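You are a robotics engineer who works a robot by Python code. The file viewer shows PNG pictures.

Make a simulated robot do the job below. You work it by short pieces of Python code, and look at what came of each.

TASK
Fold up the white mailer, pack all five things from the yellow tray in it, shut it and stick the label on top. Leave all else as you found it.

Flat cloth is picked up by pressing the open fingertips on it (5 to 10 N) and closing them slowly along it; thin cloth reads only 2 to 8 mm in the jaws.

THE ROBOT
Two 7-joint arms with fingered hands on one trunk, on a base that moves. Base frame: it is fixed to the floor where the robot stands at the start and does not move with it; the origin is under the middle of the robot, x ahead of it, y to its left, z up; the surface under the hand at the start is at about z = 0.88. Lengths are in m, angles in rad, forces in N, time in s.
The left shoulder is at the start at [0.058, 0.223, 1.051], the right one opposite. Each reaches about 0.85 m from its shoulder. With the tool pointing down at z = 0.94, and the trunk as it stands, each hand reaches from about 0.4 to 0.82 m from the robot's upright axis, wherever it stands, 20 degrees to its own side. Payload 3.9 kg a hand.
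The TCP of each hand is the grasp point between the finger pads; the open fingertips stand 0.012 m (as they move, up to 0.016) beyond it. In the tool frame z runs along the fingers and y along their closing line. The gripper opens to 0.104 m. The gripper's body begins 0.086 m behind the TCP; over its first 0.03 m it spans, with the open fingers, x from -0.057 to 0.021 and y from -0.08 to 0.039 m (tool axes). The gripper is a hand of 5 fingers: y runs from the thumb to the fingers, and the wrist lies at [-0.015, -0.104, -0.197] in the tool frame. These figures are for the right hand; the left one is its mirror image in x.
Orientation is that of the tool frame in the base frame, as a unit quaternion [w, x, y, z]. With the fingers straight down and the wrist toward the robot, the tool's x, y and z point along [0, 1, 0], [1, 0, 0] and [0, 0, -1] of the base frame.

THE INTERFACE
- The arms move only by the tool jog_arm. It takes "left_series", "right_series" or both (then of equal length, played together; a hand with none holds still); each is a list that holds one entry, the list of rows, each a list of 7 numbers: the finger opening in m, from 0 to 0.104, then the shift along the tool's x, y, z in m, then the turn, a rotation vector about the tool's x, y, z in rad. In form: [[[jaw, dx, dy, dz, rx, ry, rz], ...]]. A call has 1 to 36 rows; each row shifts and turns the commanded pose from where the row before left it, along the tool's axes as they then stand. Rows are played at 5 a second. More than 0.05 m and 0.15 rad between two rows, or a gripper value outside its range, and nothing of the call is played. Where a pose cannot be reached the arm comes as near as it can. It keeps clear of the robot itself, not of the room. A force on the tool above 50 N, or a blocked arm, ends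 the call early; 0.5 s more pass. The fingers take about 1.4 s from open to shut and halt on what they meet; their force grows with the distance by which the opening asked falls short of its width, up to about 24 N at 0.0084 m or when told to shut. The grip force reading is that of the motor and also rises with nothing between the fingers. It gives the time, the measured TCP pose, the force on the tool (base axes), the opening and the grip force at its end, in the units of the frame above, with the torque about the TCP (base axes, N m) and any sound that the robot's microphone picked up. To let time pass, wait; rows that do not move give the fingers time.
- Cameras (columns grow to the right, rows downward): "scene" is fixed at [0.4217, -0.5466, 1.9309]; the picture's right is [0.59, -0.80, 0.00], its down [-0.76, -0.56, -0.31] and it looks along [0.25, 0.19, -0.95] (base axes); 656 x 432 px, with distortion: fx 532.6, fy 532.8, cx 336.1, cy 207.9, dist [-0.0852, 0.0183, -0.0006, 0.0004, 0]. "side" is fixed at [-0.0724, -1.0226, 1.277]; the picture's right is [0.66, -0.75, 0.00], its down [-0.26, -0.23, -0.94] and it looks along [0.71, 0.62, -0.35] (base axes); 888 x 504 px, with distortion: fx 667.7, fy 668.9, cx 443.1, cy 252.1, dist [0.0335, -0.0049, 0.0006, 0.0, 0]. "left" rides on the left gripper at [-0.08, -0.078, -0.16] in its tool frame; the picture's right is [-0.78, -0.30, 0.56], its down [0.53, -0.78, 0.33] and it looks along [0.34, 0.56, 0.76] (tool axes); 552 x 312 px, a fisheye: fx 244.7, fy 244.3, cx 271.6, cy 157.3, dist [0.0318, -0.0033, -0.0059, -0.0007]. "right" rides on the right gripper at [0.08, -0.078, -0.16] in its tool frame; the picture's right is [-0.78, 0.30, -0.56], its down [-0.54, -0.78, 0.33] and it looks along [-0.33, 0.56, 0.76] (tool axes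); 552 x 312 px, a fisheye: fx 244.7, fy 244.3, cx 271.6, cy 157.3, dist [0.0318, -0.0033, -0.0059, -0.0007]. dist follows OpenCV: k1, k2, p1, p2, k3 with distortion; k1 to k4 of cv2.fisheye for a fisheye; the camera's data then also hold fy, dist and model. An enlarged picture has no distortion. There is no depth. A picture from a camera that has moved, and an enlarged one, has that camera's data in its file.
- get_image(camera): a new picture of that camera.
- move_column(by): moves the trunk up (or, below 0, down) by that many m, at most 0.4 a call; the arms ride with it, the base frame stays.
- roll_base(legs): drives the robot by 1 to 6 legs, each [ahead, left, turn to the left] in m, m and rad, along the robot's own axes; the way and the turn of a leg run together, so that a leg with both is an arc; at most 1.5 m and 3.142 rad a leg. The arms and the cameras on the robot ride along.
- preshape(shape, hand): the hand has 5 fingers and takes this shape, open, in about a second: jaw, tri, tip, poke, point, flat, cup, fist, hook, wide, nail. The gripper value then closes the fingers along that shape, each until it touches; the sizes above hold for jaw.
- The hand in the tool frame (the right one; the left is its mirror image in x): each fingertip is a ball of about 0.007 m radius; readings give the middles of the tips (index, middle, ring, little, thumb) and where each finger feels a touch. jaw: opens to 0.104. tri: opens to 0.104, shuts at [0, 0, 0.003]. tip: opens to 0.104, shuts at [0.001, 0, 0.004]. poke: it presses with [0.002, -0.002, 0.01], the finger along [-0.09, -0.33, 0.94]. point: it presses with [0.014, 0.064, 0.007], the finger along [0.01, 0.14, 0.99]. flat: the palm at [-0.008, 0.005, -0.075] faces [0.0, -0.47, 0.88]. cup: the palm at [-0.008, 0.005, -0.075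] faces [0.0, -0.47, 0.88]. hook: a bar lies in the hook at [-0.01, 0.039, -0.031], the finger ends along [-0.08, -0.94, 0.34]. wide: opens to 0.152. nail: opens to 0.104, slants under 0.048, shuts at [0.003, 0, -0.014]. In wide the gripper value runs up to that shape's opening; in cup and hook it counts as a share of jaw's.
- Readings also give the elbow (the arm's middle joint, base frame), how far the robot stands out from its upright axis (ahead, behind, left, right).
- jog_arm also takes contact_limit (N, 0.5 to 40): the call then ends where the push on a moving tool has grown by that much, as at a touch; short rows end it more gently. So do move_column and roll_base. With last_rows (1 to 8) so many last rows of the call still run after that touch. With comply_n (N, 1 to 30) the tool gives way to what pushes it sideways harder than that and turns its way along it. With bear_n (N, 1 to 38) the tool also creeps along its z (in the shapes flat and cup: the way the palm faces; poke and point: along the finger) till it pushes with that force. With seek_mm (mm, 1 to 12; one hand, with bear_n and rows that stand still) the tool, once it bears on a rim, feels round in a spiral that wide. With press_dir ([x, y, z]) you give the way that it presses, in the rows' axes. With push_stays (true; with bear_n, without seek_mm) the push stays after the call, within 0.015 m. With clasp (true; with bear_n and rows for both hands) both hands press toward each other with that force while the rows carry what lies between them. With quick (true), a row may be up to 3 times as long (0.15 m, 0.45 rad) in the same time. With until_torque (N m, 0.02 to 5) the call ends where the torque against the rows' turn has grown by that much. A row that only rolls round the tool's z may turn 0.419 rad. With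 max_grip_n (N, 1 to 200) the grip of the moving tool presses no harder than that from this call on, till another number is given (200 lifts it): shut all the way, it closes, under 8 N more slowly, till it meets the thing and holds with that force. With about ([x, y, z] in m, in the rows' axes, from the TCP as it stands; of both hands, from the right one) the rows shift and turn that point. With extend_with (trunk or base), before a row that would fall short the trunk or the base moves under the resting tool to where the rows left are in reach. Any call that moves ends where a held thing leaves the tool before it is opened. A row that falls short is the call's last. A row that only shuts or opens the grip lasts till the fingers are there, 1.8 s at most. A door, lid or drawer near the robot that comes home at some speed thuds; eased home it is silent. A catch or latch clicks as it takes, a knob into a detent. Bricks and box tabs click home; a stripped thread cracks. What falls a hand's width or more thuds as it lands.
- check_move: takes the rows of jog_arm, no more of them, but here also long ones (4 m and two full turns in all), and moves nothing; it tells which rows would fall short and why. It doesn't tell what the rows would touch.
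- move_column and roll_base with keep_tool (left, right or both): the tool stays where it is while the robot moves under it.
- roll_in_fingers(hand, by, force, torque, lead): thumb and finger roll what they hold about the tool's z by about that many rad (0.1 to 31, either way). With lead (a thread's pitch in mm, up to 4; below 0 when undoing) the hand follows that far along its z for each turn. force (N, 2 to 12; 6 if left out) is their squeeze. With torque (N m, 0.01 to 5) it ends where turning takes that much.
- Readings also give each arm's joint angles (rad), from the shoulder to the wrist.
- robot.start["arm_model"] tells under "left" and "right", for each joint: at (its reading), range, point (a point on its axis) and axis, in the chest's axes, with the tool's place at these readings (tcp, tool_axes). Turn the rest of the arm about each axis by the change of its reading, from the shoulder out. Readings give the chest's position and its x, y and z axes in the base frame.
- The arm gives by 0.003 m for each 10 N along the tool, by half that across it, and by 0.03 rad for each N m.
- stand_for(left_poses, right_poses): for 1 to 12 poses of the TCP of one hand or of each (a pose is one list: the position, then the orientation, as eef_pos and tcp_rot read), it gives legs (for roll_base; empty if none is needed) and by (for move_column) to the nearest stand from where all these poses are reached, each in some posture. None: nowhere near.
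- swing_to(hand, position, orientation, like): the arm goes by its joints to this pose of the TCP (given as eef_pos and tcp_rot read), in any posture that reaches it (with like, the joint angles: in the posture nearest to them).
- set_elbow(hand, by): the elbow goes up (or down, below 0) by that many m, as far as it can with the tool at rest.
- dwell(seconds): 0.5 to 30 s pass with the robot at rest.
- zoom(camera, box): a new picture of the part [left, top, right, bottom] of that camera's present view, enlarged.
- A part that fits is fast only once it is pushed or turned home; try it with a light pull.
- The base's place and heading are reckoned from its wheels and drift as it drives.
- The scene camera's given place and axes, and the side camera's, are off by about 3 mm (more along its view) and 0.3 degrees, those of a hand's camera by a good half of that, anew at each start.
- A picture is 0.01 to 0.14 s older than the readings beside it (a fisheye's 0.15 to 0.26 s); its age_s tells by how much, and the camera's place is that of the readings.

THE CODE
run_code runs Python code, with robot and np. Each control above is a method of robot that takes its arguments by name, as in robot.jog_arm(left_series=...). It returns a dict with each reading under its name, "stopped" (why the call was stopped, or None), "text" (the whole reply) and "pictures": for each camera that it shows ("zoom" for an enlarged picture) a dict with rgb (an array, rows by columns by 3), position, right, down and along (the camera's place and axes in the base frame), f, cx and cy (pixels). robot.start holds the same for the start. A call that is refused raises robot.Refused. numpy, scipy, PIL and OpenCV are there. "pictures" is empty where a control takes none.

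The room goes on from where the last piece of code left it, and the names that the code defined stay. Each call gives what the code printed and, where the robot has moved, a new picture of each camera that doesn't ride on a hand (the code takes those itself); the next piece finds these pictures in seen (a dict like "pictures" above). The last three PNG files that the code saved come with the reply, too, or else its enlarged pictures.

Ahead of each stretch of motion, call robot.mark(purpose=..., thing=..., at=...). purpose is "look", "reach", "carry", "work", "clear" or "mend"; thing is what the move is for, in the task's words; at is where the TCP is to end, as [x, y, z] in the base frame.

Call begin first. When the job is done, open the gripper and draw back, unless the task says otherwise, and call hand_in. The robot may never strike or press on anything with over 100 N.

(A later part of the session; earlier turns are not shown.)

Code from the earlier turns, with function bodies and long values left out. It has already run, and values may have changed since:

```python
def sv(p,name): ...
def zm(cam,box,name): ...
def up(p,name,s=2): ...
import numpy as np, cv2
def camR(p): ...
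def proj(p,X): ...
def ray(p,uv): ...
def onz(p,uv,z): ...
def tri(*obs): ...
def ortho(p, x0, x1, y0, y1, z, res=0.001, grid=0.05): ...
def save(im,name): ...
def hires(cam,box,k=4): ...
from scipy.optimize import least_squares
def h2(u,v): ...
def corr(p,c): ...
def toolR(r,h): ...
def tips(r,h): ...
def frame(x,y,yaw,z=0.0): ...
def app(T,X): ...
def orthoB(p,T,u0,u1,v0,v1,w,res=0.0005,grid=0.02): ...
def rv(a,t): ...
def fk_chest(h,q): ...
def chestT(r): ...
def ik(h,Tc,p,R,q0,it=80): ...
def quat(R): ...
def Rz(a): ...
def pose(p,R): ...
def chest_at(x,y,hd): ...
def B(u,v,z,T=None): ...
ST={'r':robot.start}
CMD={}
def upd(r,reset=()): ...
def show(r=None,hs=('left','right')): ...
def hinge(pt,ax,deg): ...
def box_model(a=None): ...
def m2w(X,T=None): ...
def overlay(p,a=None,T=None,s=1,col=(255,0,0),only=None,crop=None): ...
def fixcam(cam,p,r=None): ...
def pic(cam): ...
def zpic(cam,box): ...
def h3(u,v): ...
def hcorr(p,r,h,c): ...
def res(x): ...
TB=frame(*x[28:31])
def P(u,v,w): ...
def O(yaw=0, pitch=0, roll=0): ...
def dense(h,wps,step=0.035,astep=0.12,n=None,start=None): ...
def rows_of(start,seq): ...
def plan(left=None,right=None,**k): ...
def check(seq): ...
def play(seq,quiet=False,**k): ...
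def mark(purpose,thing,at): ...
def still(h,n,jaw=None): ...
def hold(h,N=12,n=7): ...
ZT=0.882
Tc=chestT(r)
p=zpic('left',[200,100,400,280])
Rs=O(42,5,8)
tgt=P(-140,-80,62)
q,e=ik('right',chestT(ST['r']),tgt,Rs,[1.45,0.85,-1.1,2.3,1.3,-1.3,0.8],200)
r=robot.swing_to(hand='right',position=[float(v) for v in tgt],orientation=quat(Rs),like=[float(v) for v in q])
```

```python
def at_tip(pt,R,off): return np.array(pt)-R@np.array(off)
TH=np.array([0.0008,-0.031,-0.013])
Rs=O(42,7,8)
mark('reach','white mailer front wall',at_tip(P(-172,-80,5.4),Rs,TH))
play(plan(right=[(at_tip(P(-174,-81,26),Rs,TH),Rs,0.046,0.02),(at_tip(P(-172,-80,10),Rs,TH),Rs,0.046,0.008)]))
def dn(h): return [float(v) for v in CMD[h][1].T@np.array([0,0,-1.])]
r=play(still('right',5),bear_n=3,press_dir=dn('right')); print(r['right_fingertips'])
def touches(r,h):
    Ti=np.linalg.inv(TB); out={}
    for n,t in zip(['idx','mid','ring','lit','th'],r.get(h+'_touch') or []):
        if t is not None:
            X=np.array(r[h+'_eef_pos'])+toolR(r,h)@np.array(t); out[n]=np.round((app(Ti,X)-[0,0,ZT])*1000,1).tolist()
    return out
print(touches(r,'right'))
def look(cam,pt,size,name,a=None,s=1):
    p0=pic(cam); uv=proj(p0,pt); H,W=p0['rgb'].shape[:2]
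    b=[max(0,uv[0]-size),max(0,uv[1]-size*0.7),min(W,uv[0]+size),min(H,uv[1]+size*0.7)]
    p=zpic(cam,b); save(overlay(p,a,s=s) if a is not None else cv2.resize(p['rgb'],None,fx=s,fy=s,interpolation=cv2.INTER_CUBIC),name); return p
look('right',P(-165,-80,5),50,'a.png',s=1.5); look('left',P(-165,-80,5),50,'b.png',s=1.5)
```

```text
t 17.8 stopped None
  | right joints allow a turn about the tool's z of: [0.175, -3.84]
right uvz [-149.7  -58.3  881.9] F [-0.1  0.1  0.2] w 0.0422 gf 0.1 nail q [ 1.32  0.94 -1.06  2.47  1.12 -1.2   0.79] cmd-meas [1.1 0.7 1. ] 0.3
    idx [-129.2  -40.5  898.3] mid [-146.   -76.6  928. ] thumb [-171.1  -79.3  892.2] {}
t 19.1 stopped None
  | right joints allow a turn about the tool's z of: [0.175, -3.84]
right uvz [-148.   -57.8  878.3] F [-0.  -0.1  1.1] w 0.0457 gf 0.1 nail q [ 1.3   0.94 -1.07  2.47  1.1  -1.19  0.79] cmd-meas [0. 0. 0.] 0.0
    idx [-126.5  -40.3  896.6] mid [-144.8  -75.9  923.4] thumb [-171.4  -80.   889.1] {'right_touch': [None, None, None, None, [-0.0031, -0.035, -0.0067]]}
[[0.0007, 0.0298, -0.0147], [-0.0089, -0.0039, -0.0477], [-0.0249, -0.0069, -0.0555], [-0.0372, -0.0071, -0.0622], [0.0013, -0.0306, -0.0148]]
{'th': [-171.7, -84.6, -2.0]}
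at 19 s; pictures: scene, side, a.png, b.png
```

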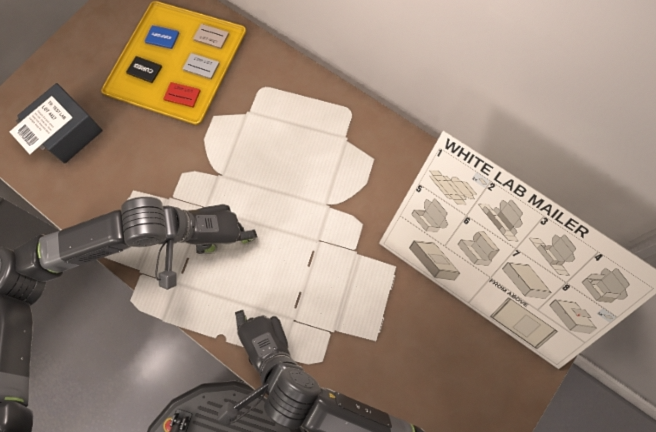

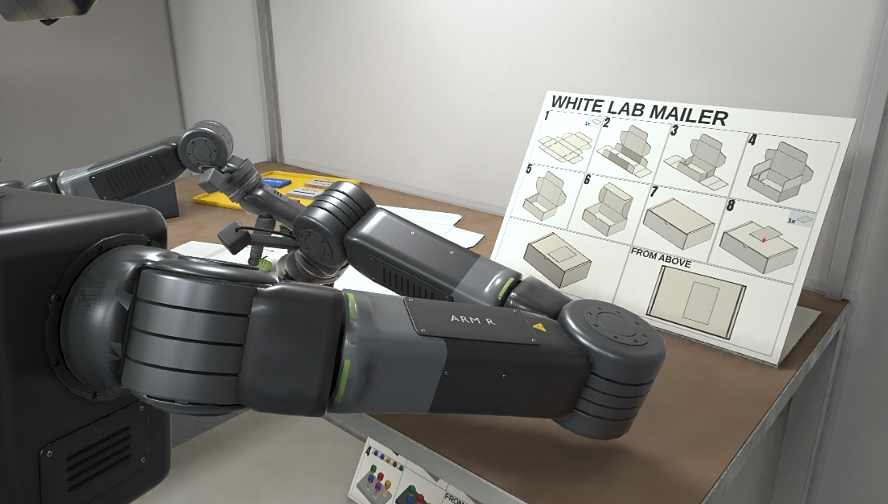

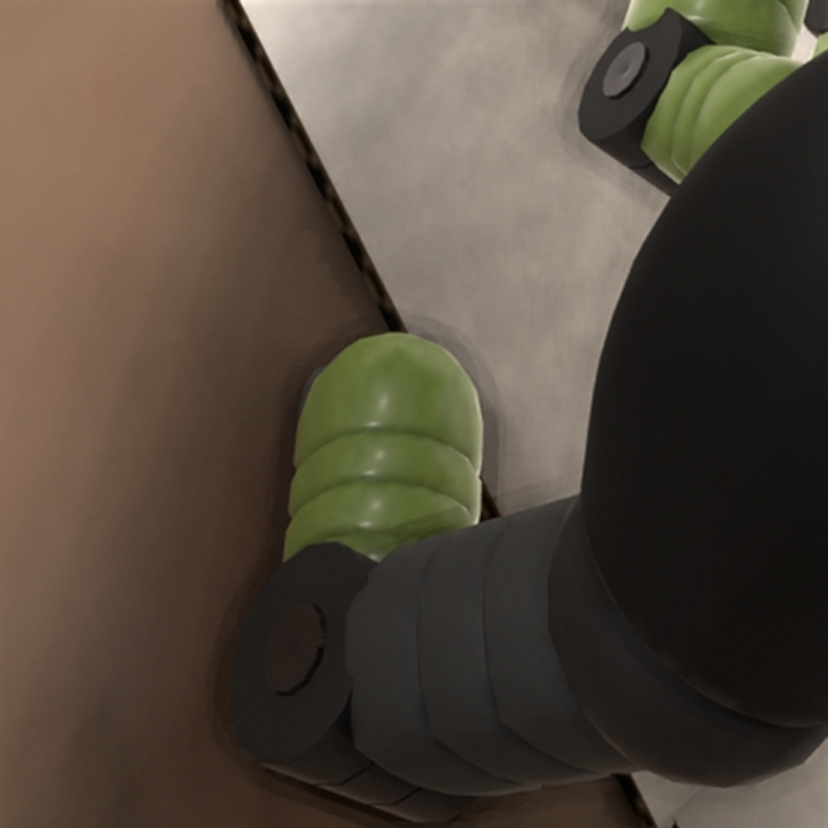

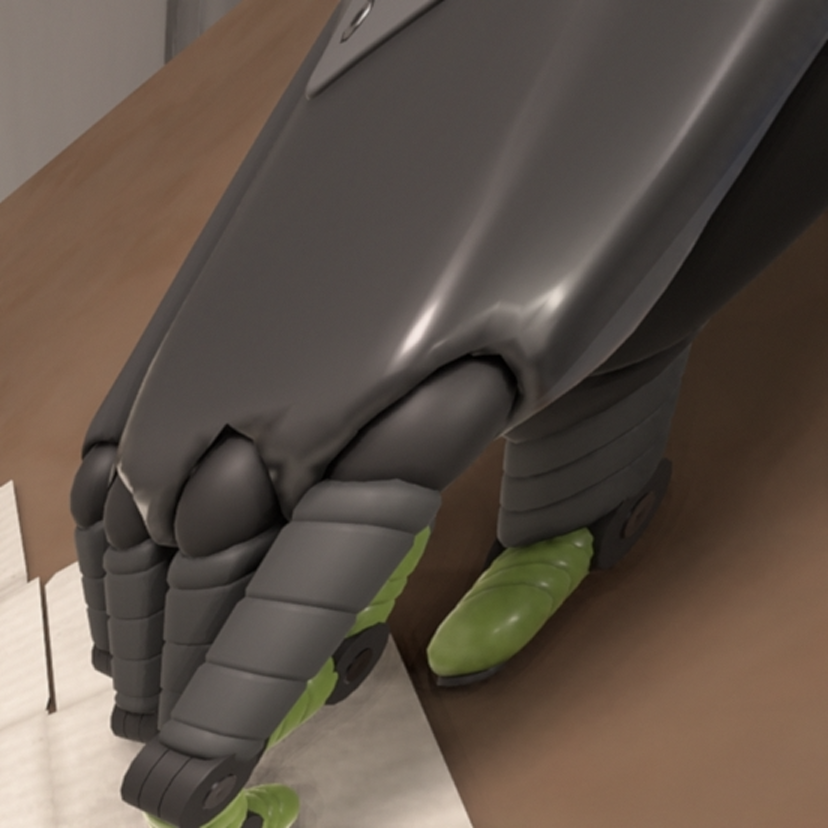

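```python
r=ST['r']
def unscale(uv,s): return ((uv[0]+.5)/s-.5,(uv[1]+.5)/s-.5)
pa=look('right',P(-165,-80,5),50,'a.png',s=1.5); pb=look('left',P(-165,-80,5),50,'b.png',s=1.5)
X,e=tri((pa,unscale((297,648),1.5)),(pb,unscale((637,512),1.5))); print(e, toolR(r,'right').T@(X-r['right_eef_pos']))
print(proj(pa,tips(r,'right')[4])*1.5,proj(pb,tips(r,'right')[4])*1.5)
# left thumb: IP cap seen by own camera, lies in plane x=-0.0095 (tool)
p=zpic('left',[200,100,400,280]); o,d=ray(p,unscale((481,884),2)); RL=toolR(r,'left'); o=RL.T@(o-r['left_eef_pos']); d=RL.T@d
Xr=toolR(r,'right').T@(X-r['right_eef_pos'])
print(o+d*((-Xr[0]+0.0005-o[0])/d[0]), r['left_fingertips'][4])
look('left',P(-168,-80,2),18,'a.png',s=1.5); look('right',tips(r,'left')[4],40,'b.png',s=1.5)
```

```text
[0.0005775112645574481, 0.0005775112645576053] [ 0.00681576 -0.05168105 -0.02280866]
[379.45110062 421.2705548 ] [483.3152344  630.34613615]
[-0.00631576 -0.05294684 -0.01659425] [-0.0018, -0.0349, -0.0112]
at 19 s; pictures: a.png, b.png
```

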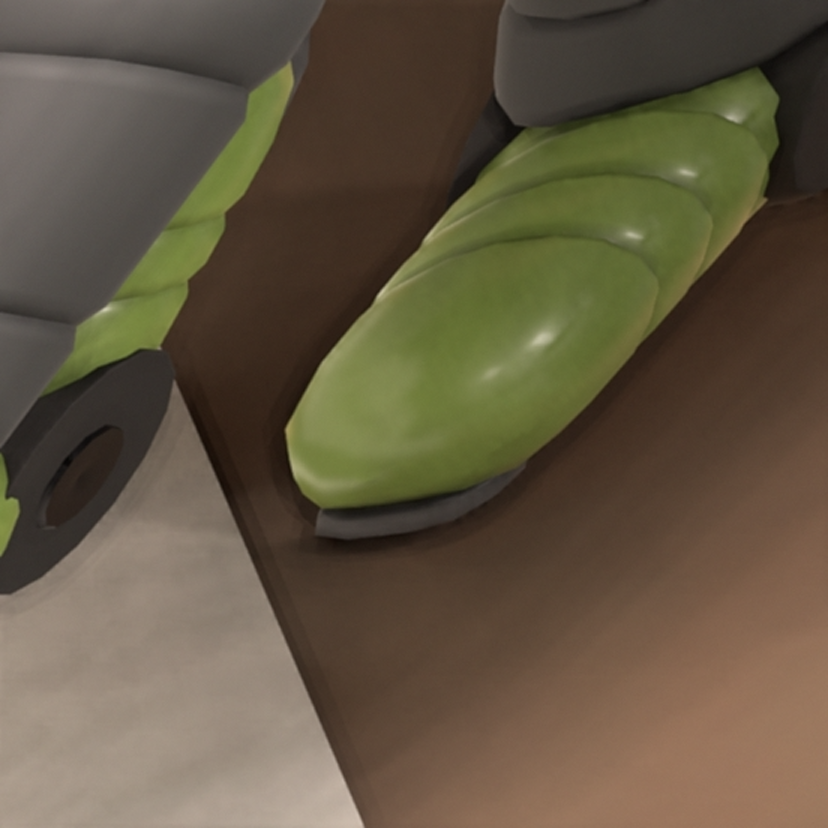

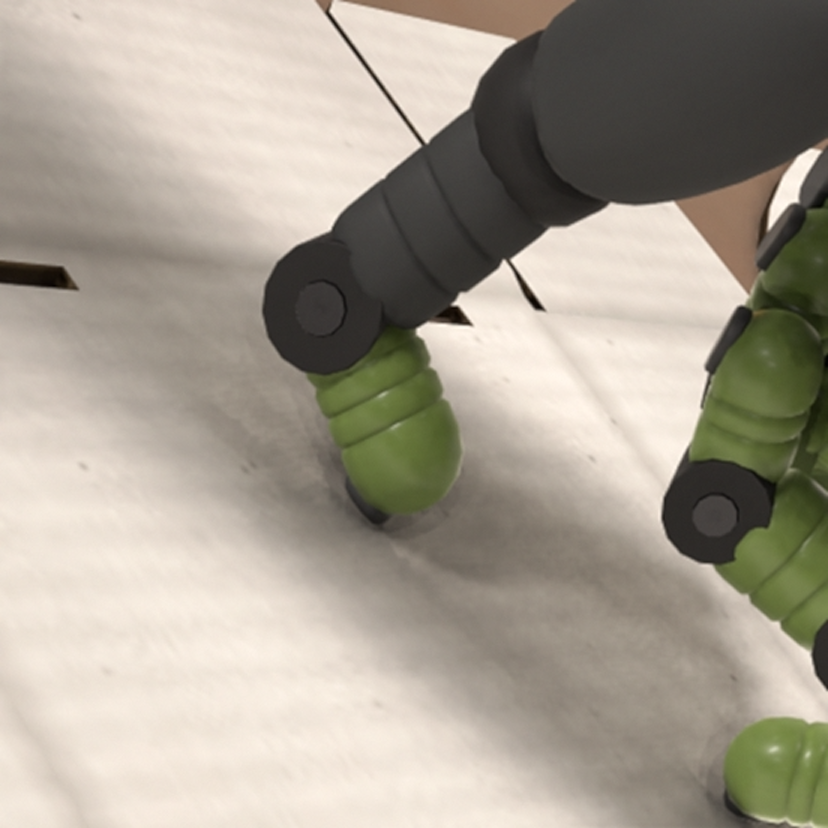

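```python
r=ST['r']; TH=np.array([0.0013,-0.0306,-0.0148])
Rs=O(42,3,8); t0=tips(r,'right')[4]; du=TB[:3,0]; dv=TB[:3,1]; dz=np.array([0,0,1.])
mark('work','white mailer front wall',at_tip(t0+du*0.0075,Rs,TH))
seq=plan(right=[(at_tip(t0+du*0.002,Rs,TH),Rs,0.046,0.001),(at_tip(t0+du*0.0075,Rs,TH),Rs,0.046,0.0009)])
r=play(seq,bear_n=3,press_dir=dn('right')); print(touches(r,'right'),r['right_touch'],r['right_fingertips'][4]); show(r,['left'])
look('left',P(-163,-80,2),22,'a.png',s=1.5); look('right',P(-165,-60,5),50,'b.png',s=1.5)
```

```text
t 21.5 stopped None
  | right joints allow a turn about the tool's z of: [2.967, -3.84]
right uvz [-145.2  -58.6  876.1] F [-4.8 -0.1  4. ] w 0.0471 gf 0.0 nail q [ 1.35  0.88 -1.09  2.41  1.17 -1.26  0.77] cmd-meas [0. 0. 0.] 0.0
    idx [-122.7  -40.1  892.1] mid [-139.4  -74.   921.9] thumb [-169.3  -80.6  888.9] {'right_touch': [None, None, None, None, [-0.0014, -0.0269, -0.0062]]}
{'th': [-163.9, -78.4, -1.2]} [None, None, None, None, [-0.0014, -0.0269, -0.0062]] [0.0017, -0.032, -0.0142]
t 21.5 stopped None
  | right joints allow a turn about the tool's z of: [2.967, -3.84]
left uvz [ 19.5  51.  880.9] F [ 0.3  0.9 10.4] w 0.051 gf 0.0 nail q [ 1.47  0.55 -1.13  1.69  1.36 -1.24  0.02] cmd-meas [ 0.1 -1.3 -2.2] 0.2
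    idx [ 36.9  22.  892. ] mid [ 25.1  59.2 927.7] thumb [6.000e-01 7.880e+01 8.926e+02] {'left_touch': [[-0.003, 0.0307, -0.0033], None, None, None, [0.0012, -0.0304, -0.0046]]}
at 21 s; pictures: scene, side, a.png, b.png
```

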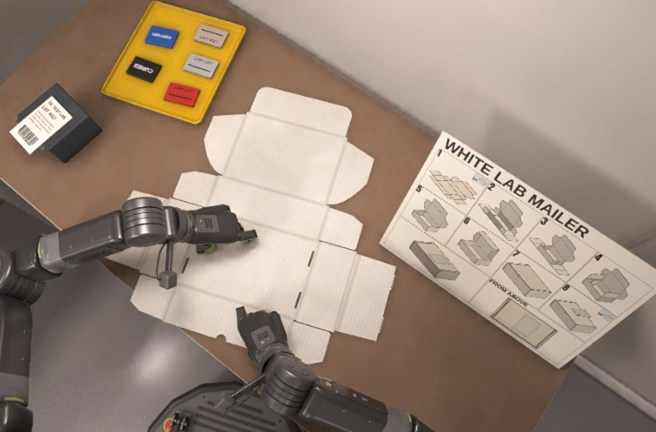

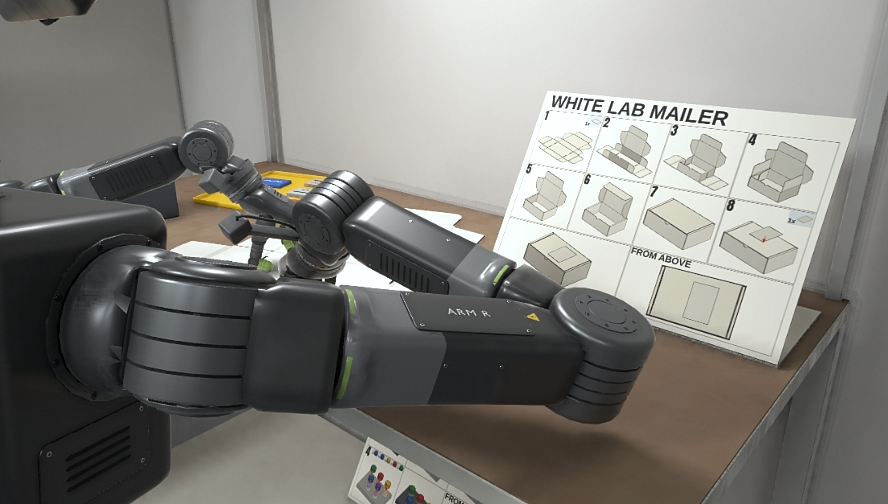

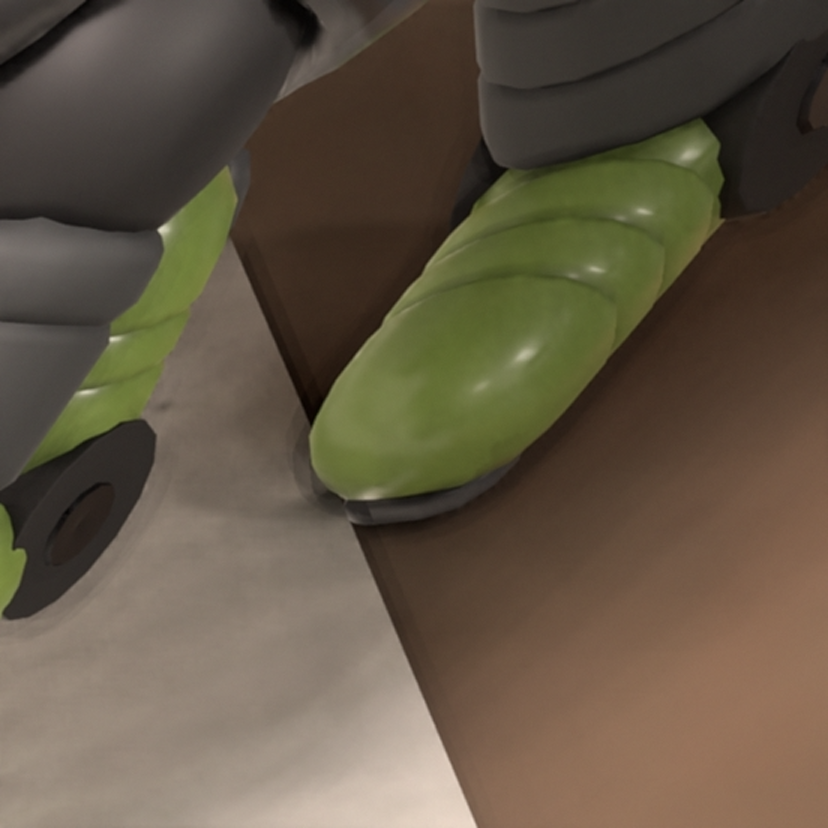

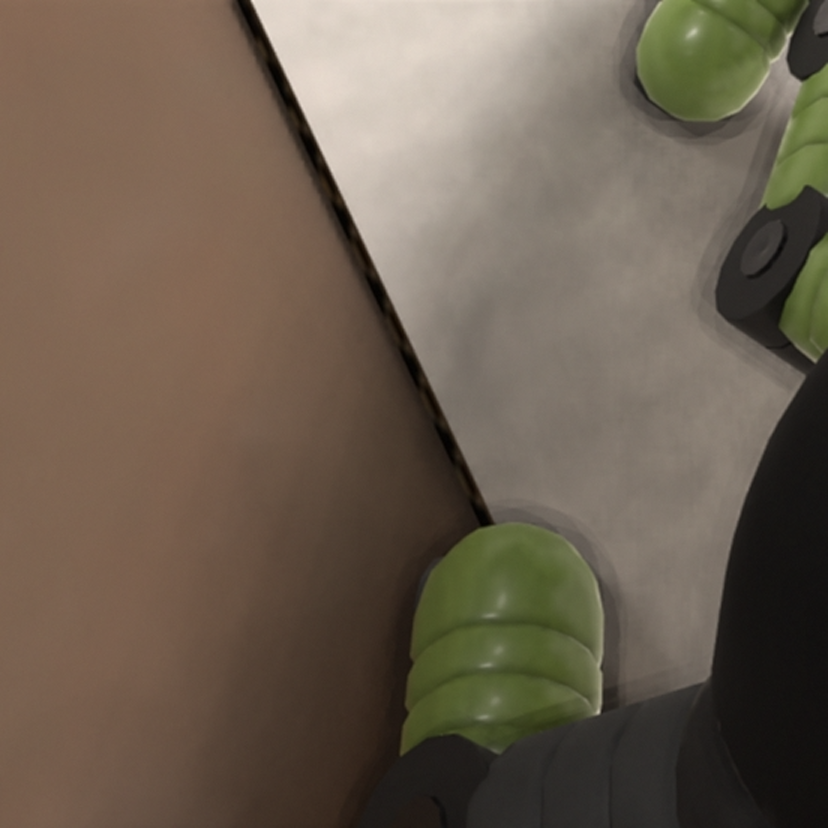

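```python
r=ST['r']; print(r['text'])
pb=look('right',P(-165,-60,5),50,'b.png',a={},s=1.5)
Ti=np.linalg.inv(TB)
def w2m(X): return (app(np.linalg.inv(TB),X)-[0,0,ZT])*1000
for uv in [(250,5),(492,520)]: print(w2m(onz(pb,unscale(uv,1.5),0.8828)))
print(w2m(seq['right'][-1][0]))
```

```text
clock: 21.5
left_eef_pos: [0.5076, -0.2202, 0.8809]
left_tcp_rot: [0.002, 0.909, 0.418, 0.003]
left_contact_force: [0.0, 1.0, 10.4]
left_still pressing with: 12
left_wrist_torque: [0.01, 0.02, -0.01]
left_gripper_width: 0.051
left_gripper_force: 0.0
left_shape: nail
left_fingertips: [[0.0004, 0.0338, -0.0109], [0.0091, -0.004, -0.0468], [0.0245, -0.0071, -0.0549], [0.0358, -0.0075, -0.0625], [-0.0023, -0.0335, -0.0119]]
left_touch: [[-0.003, 0.0307, -0.0033], -, -, -, [0.0012, -0.0304, -0.0046]]
left_joint angles: [1.471, 0.545, -1.126, 1.691, 1.356, -1.243, 0.017]
left_elbow: [0.2093, 0.0382, 0.9851]
right_eef_pos: [0.3877, -0.3776, 0.8761]
right_tcp_rot: [-0.061, 0.247, 0.966, 0.039]
right_contact_force: [-4.5, -1.7, 4.0]
right_wrist_torque: [-0.09, 0.0, -0.1]
right_gripper_width: 0.0471
right_gripper_force: 0.0
right_shape: nail
right_fingertips: [[0.0007, 0.0298, -0.0147], [-0.0089, -0.0039, -0.0477], [-0.0249, -0.0069, -0.0555], [-0.0372, -0.0071, -0.0622], [0.0017, -0.032, -0.0142]]
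right_touch: [-, -, -, -, [-0.0014, -0.0269, -0.0062]]
right_joint angles: [1.346, 0.885, -1.086, 2.41, 1.169, -1.265, 0.773]
right_elbow: [0.4165, -0.7823, 0.9756]
right joints allow a turn about the tool's z of: [2.967, -3.84]
trunk travel left (down, up): [-0.175, 0.216]
robot x, y, heading: [0.0131, -0.4315, 0.333]
stands out: [0.602, 0.424, 0.453, 0.539]
chest position: [0.0286, -0.4238, 1.0577]
chest axes: [[0.9319, 0.323, -0.1649], [-0.3274, 0.9449, 0.0003], [0.1559, 0.0537, 0.9863]]
[-162.12617624  -17.71441429    0.8       ]
[-161.82195195  -71.78468831    0.8       ]
[-141.17131271  -58.47592214   -6.07475612]
at 21 s; pictures: b.png
```

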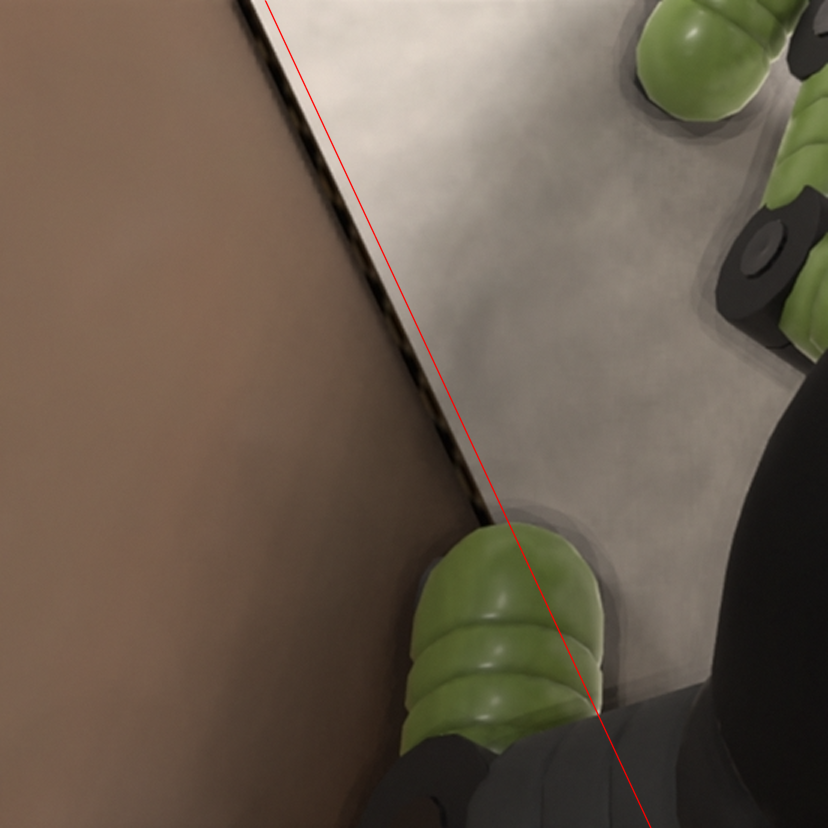

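```python
p0=CMD['right'][0].copy(); R0=CMD['right'][1]
mark('work','white mailer front wall',p0+du*0.0045+dz*0.015)
r=play(plan(right=[(p0+du*0.003+dz*0.0005,R0,0.046,0.0016),(p0+du*0.0033+dz*0.006,R0,0.046,0.002),(p0+du*0.0045+dz*0.015,R0,0.046,0.003)]))
print(touches(r,'right'),r.get('right_touch'),r['right_fingertips'][4]); show(r,['left'])
look('left',P(-163,-80,10),30,'a.png',s=1.5); look('right',P(-165,-60,10),70,'b.png',a={},s=1.5)
```

```text
t 23.6 stopped None
  | right joints allow a turn about the tool's z of: [2.094, -3.84]
right uvz [-137.   -59.1  889.4] F [-0.  -0.1  0. ] w 0.0446 gf 0.1 nail q [ 1.38  0.87 -1.06  2.39  1.21 -1.28  0.76] cmd-meas [-3.7  0.5  1.7] 0.3
    idx [-114.6  -40.6  905.5] mid [-131.4  -74.6  935.2] thumb [-159.8  -79.9  902.6] {}
{} None [0.0018, -0.0301, -0.0146]
t 23.6 stopped None
  | right joints allow a turn about the tool's z of: [2.094, -3.84]
left uvz [ 20.2  50.8 880.7] F [ 0.8  0.5 13.8] w 0.0515 gf 0.1 nail q [ 1.47  0.55 -1.12  1.7   1.35 -1.24  0.02] cmd-meas [-0.6 -1.2 -2. ] 0.2
    idx [ 36.3  23.4 891.4] mid [ 25.8  59.2 927.5] thumb [  2.9  78.6 892. ] {'left_touch': [[-0.0039, 0.029, -0.003], None, None, None, [0.0024, -0.0286, -0.0026]]}
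at 24 s; pictures: scene, side, a.png, b.png
```

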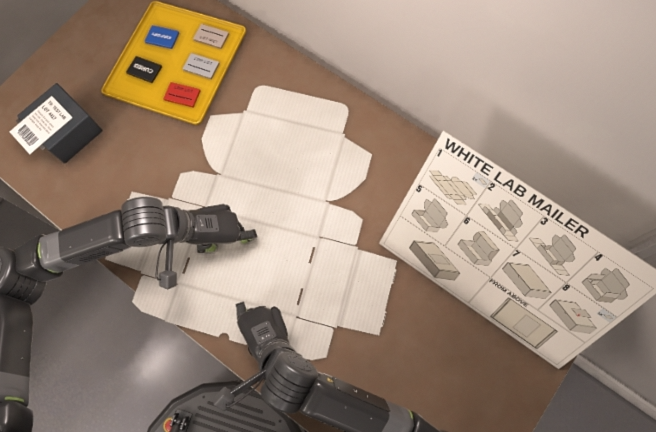

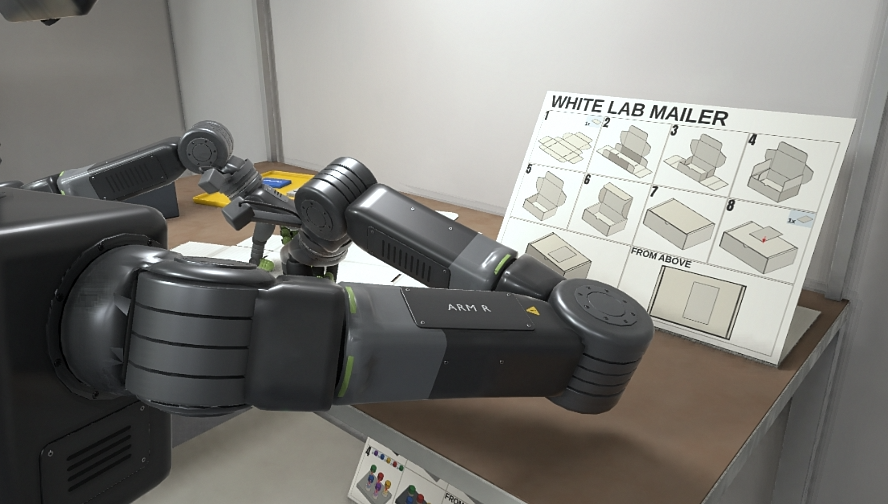

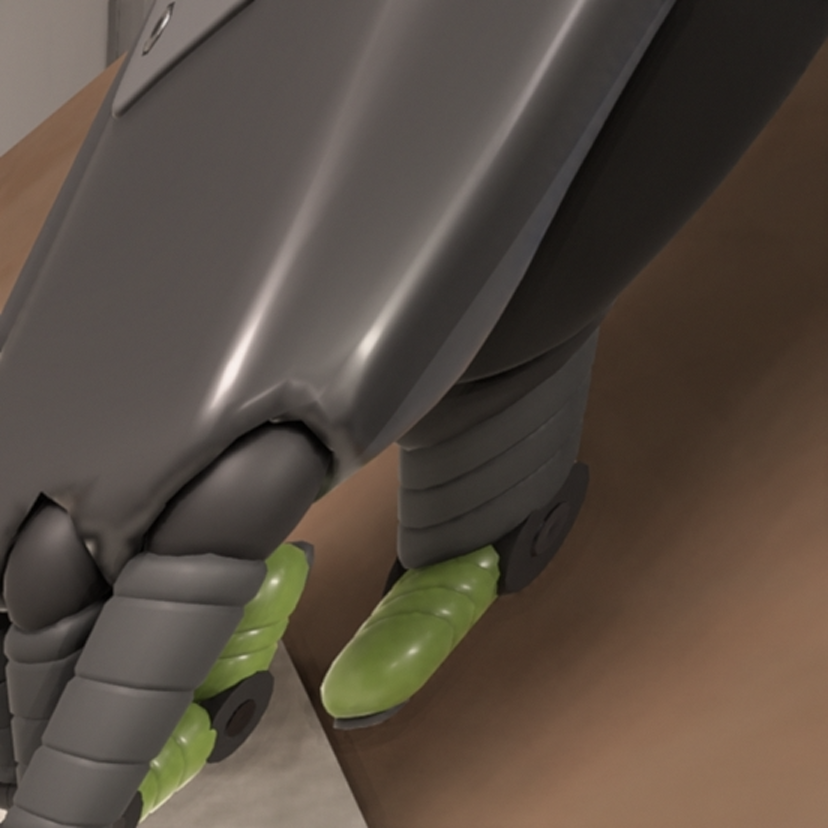

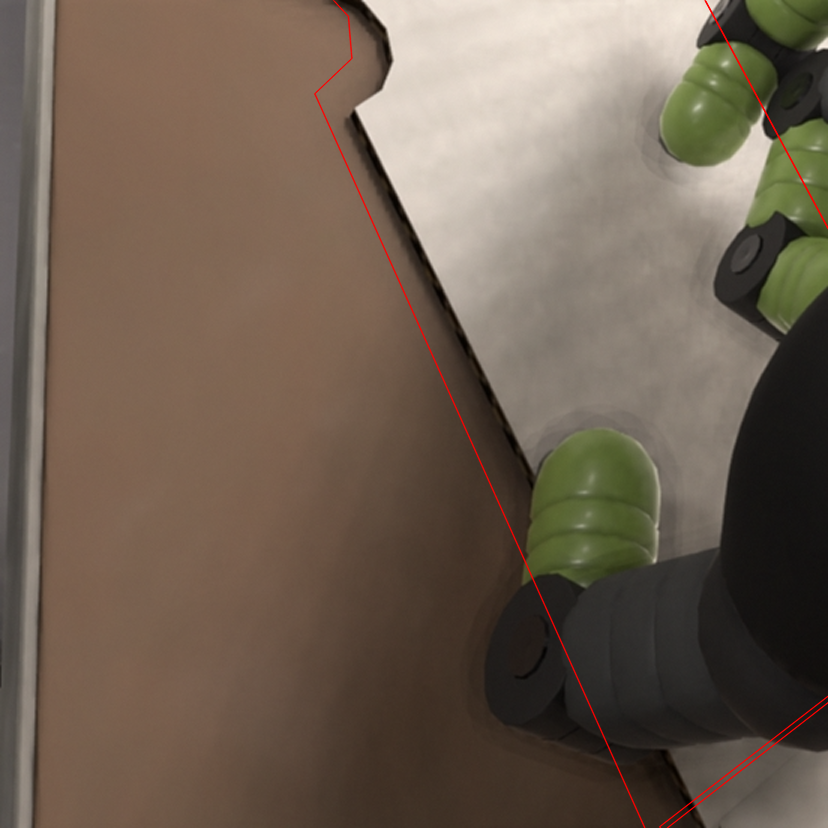

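```python
def edgefit(pics,a,free,T=None,panels=None,rng_px=10,iters=4,verbose=True,minstep=25,sig=1.0):
    # fits box pose and/or fold angles to picture edges of the model's free outlines
    T=TB if T is None else T; a=dict(a)
    x=np.array([{'x':T[0,3],'y':T[1,3],'yaw':np.degrees(np.arctan2(T[1,0],T[0,0]))}.get(k,a.get(k,0.)) for k in free],float)
    def unpack(x):
        d=dict(zip(free,x)); aa=dict(a); aa.update({k:v for k,v in d.items() if k not in('x','y','yaw')})
        return frame(d.get('x',T[0,3]),d.get('y',T[1,3]),np.radians(d.get('yaw',np.degrees(np.arctan2(T[1,0],T[0,0]))))),aa
    S=[]
    for k,(H,poly) in box_model(a).items():
        if panels and k not in panels: continue
        Pn=np.array(poly,float); closed=k.startswith('slot')
        for i in range(len(Pn)-(0 if closed else 1)):
            A,Bb=Pn[i],Pn[(i+1)%len(Pn)]; L=np.linalg.norm(Bb-A)
            if L<(4 if closed else 12): continue
            for t in np.linspace(0.15,0.85,max(1,int(L/6))) if L>12 else [0.5]: S.append((k,np.r_[A+(Bb-A)*t,0],np.r_[(Bb-A)/L,0],Pn.mean(0)))
    def pts(x):
        TT,aa=unpack(x); M=box_model(aa)
        return m2w(np.array([app(M[k][0],p) for k,p,d,c in S]),TT),m2w(np.array([app(M[k][0],p+d) for k,p,d,c in S]),TT),m2w(np.array([app(M[k][0],np.r_[c,0]) for k,p,d,c in S]),TT)
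    sgn=np.array([-1 if k.startswith('slot') else 1 for k,_,_,_ in S])
    G=[cv2.GaussianBlur(p['rgb'][...,2].astype(np.float32),(0,0),sig) for p in pics]
    for it in range(iters):
        X,X2,Xc=pts(x); obs=[]; Rg=max(3,rng_px/(1+it*0.7))
        for p,g in zip(pics,G):
            uv=proj(p,X); t=proj(p,X2)-uv; t/=np.linalg.norm(t,axis=1)[:,None]+1e-9; n=np.c_[-t[:,1],t[:,0]]
            n*=np.sign(((uv-proj(p,Xc))*n).sum(1))[:,None]
            ss=np.arange(-Rg-2,Rg+2.01,0.5); q=(uv[:,None]+ss[None,:,None]*n[:,None]).astype(np.float32)
            pr=cv2.remap(g,q[...,0],q[...,1],cv2.INTER_LINEAR,borderMode=cv2.BORDER_REPLICATE)
            d=(pr[:,:-8]-pr[:,8:])*sgn[:,None]; j=d.argmax(1); ok=(d.max(1)>minstep)&(j>0)&(j<d.shape[1]-1)&(uv>5).all(1)&(uv[:,0]<g.shape[1]-5)&(uv[:,1]<g.shape[0]-5)
            obs.append((ok,uv+ss[j+4][:,None]*n,n))
        def rs(x):
            X=pts(x)[0]; return np.concatenate([((proj(p,X)-m)*n).sum(1)[ok] for p,(ok,m,n) in zip(pics,obs)])
        so=least_squares(rs,x,loss='cauchy',f_scale=1.0,x_scale=[0.001 if k in 'xy' else 0.5 for k in free]); x=so.x
    TT,aa=unpack(x)
    if verbose: print(dict(zip(free,np.round(x,4).tolist())),'n',len(so.fun),'inl',int((abs(so.fun)<1.5).sum()),'med',round(float(np.median(abs(so.fun))),2))
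    return TT,aa
ps=zpic('scene',[95,75,410,375])
TBn,_=edgefit([ps],{},['x','y','yaw'],panels=['tuck','wl','wr','ebl','ebr','il','ir','efl','efr','slotr1','slotr-1'],rng_px=12,iters=6)
save(overlay(ps,T=TBn,s=2),'a.png'); TB=TBn; du=TB[:3,0]; dv=TB[:3,1]
save(overlay(pic('right'),s=2),'b.png'); show()
```

```text
{'x': 0.5103, 'y': -0.2731, 'yaw': 20.6051} n 340 inl 338 med 0.03
t 23.6 stopped None
  | right joints allow a turn about the tool's z of: [2.094, -3.84]
left uvz [ 16.8  50.3 880.7] F [ 0.8  0.4 13.8] w 0.0515 gf 0.1 nail q [ 1.47  0.55 -1.12  1.7   1.35 -1.24  0.02] cmd-meas [-0.6 -1.1 -2. ] 0.2
    idx [ 32.1  22.4 891.4] mid [ 22.5  58.5 927.5] thumb [2.00e-01 7.85e+01 8.92e+02] {'left_touch': [[-0.0039, 0.029, -0.003], None, None, None, [0.0024, -0.0286, -0.0026]]}
right uvz [-143.4  -55.4  889.4] F [-0.  -0.1  0. ] w 0.0446 gf 0.1 nail q [ 1.38  0.87 -1.06  2.39  1.21 -1.28  0.76] cmd-meas [-3.7  0.6  1.7] 0.3
    idx [-120.4  -37.5  905.5] mid [-138.1  -71.1  935.2] thumb [-166.6  -75.6  902.6] {}
at 24 s; pictures: a.png, b.png
```

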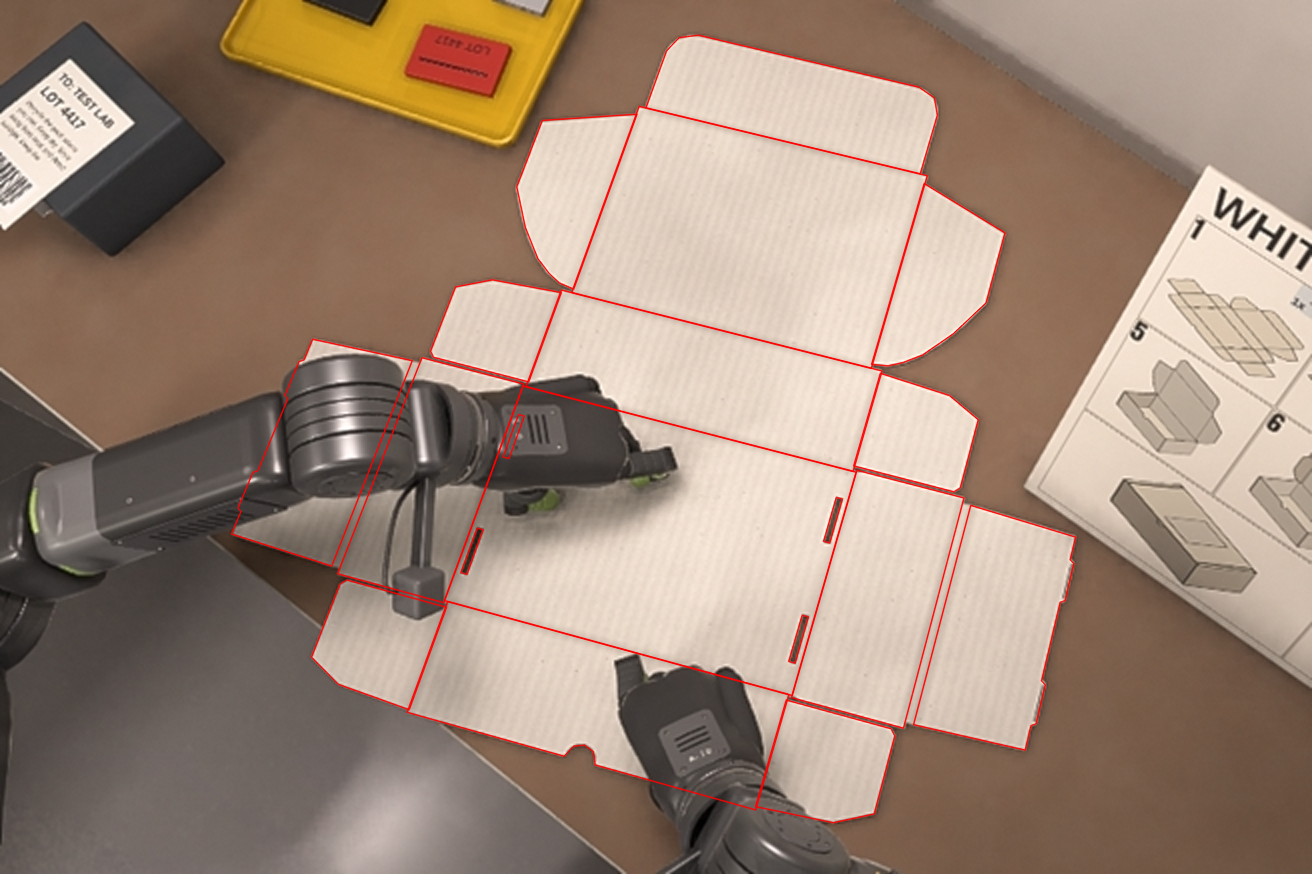

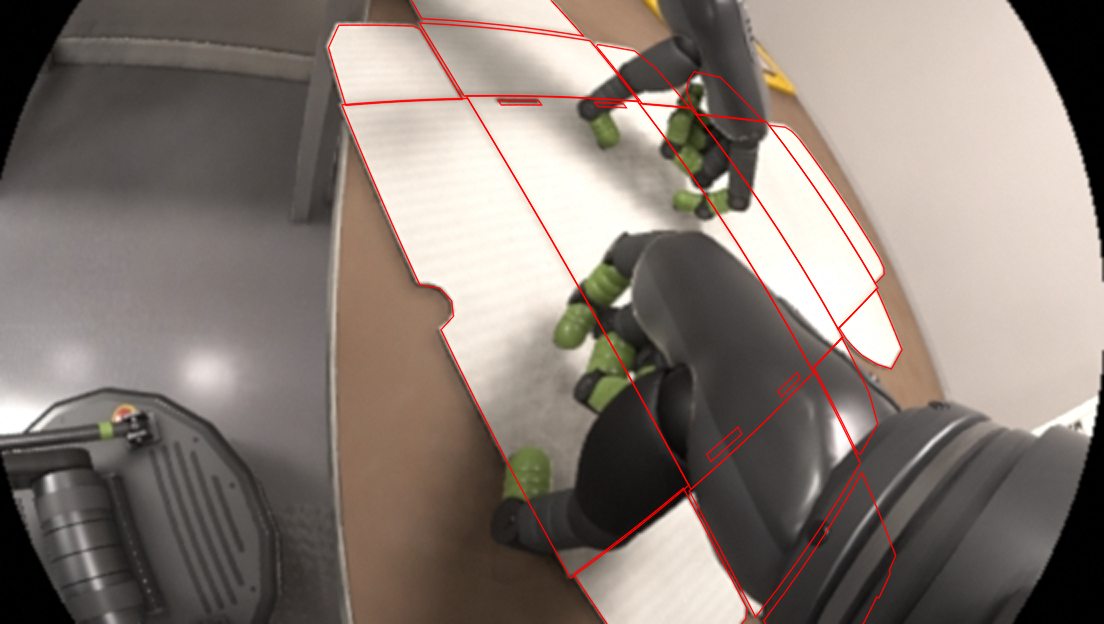

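```python
upd(ST['r'],['left','right']); CMD['left'][2]=0.052; CMD['right'][2]=0.046
Rs=O(38,3,8)
mark('mend','white mailer',P(25,20,10))
seq=plan(left=[(P(20,45,22),O(-63),0.075,0.01),(P(25,20,24),O(-75),0.104,0.012),(P(25,20,15),O(-75),0.104,0.006)],
         right=[(at_tip(P(-171,-48,16),Rs,TH),Rs,0.046,0.01),(at_tip(P(-171,-46,9.5),Rs,TH),Rs,0.046,0.005)])
play(seq)
r=hold('left',22,7); print(touches(r,'left'))
r=play(still('right',4),bear_n=2,press_dir=dn('right')); print(touches(r,'right'),r.get('right_touch'))
```

```text
t 25.6 stopped None
  | left joints allow a turn about the tool's z of: [1.396, -3.316]
  | right joints allow a turn about the tool's z of: [1.92, -3.84]
left uvz [ 23.4  21.5 891.2] F [0.7 0.2 4.2] w 0.0982 gf 0.1 nail q [ 1.51  0.42 -1.1   1.51  1.5  -1.31 -0.27] cmd-meas [ 1.6 -1.5  5.8] 0.4
    idx [ 39.4 -34.8 888. ] mid [ 31.4  27.5 938. ] thumb [  8.2  78.2 889.8] {'left_touch': [[-0.0002, 0.0584, 0.0082], None, None, None, [0.0003, -0.0583, 0.0092]]}
right uvz [-147.7  -25.5  877.9] F [-0.5  0.5  0.2] w 0.0441 gf 0.1 nail q [ 1.37  0.76 -1.12  2.4   1.08 -1.35  0.91] cmd-meas [ 0.9 -0.6  0.4] 0.3
    idx [-124.    -8.6  894. ] mid [-143.   -41.4  923.6] thumb [-172.1  -45.7  890. ] {}
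t 27.5 stopped None
  | left joints allow a turn about the tool's z of: [1.396, -3.316]
left uvz [ 23.5  19.8 888.9] F [-1.2  1.  21.5] w 0.1024 gf 0.0 nail q [ 1.5   0.42 -1.1   1.51  1.5  -1.3  -0.28] cmd-meas [0. 0. 0.] 0.0
    idx [ 38.6 -35.9 887.1] mid [ 31.1  26.1 935.7] thumb [  8.   79.3 888. ] {'left_touch': [[0.0003, 0.0585, 0.0071], None, None, None, [0.0, -0.0609, 0.0065]]}
{'idx': [39.0, -36.6, -0.1], 'th': [7.7, 78.6, 0.2]}
t 28.8 stopped None
  | right joints allow a turn about the tool's z of: [1.92, -3.84]
right uvz [-147.8  -25.3  875.1] F [ 1. -1.  1.] w 0.0442 gf 0.0 nail q [ 1.36  0.76 -1.12  2.4   1.08 -1.34  0.9 ] cmd-meas [0. 0. 0.] 0.0
    idx [-124.1   -8.4  891.1] mid [-143.1  -41.2  920.9] thumb [-172.2  -45.5  887.3] {}
{} None
at 29 s; pictures: scene, side
```

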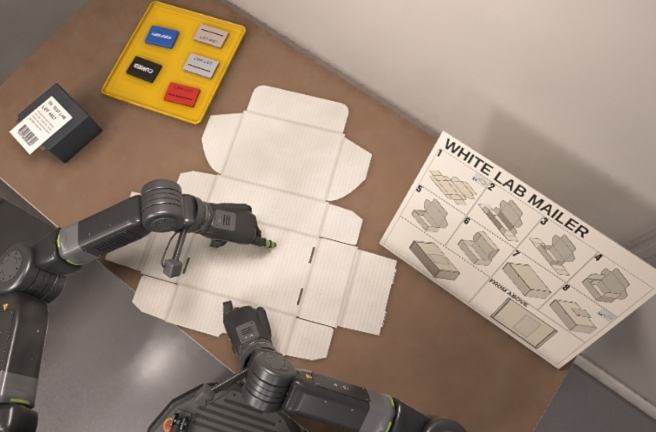

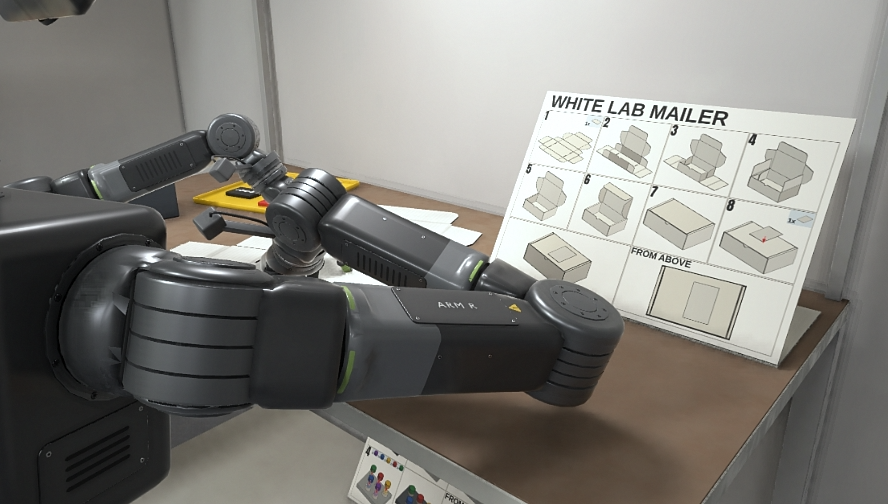

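```python
def td(h,vec): return [float(v) for v in CMD[h][1].T@np.array(vec)]
p0=CMD['right'][0].copy(); R0=CMD['right'][1]
mark('work','white mailer front wall',p0+du*0.007+dz*0.008)
r=play(plan(right=[(p0+du*0.006,R0,0.046,0.0015)]),bear_n=2,press_dir=dn('right')); print(touches(r,'right'),r.get('right_touch'))
p0=CMD['right'][0].copy(); R0=CMD['right'][1]
seq={'right':[[p0,R0,0.046]]*5+[[p0+dz*0.0015*i,R0,0.046] for i in range(1,6)]}
r=play(seq,bear_n=8,press_dir=td('right',du)); print(touches(r,'right'),r.get('right_touch'))
look('left',P(-163,-46,5),30,'a.png',s=1.5); look('right',P(-165,-30,5),70,'b.png',a={},s=1.5)
```

```text
t 30.2 stopped None
  | right joints allow a turn about the tool's z of: [1.92, -3.84]
right uvz [-143.4  -24.9  875.8] F [-3.1 -1.2  0.7] w 0.0456 gf 0.0 nail q [ 1.36  0.76 -1.12  2.38  1.08 -1.34  0.89] cmd-meas [0. 0. 0.] 0.0
    idx [-119.7   -8.1  891.9] mid [-138.8  -40.8  921.6] thumb [-168.5  -45.   889.1] {'right_touch': [None, None, None, None, [-0.0009, -0.0256, -0.0079]]}
{'th': [-162.7, -42.4, 0.3]} [None, None, None, None, [-0.0009, -0.0256, -0.0079]]
t 32.7 stopped None
  | right joints allow a turn about the tool's z of: [2.967, -3.84]
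right uvz [-141.6  -25.6  882.4] F [-7.1 -1.4 -1. ] w 0.0459 gf 0.1 nail q [ 1.38  0.76 -1.11  2.37  1.1  -1.34  0.88] cmd-meas [0. 0. 0.] 0.0
    idx [-117.8   -8.9  898.5] mid [-136.9  -41.6  928.1] thumb [-165.   -46.3  894.8] {'right_touch': [None, None, None, None, [-0.0027, -0.0273, -0.0089]]}
{'th': [-161.0, -45.7, 7.5]} [None, None, None, None, [-0.0027, -0.0273, -0.0089]]
at 34 s; pictures: scene, side, a.png, b.png
```

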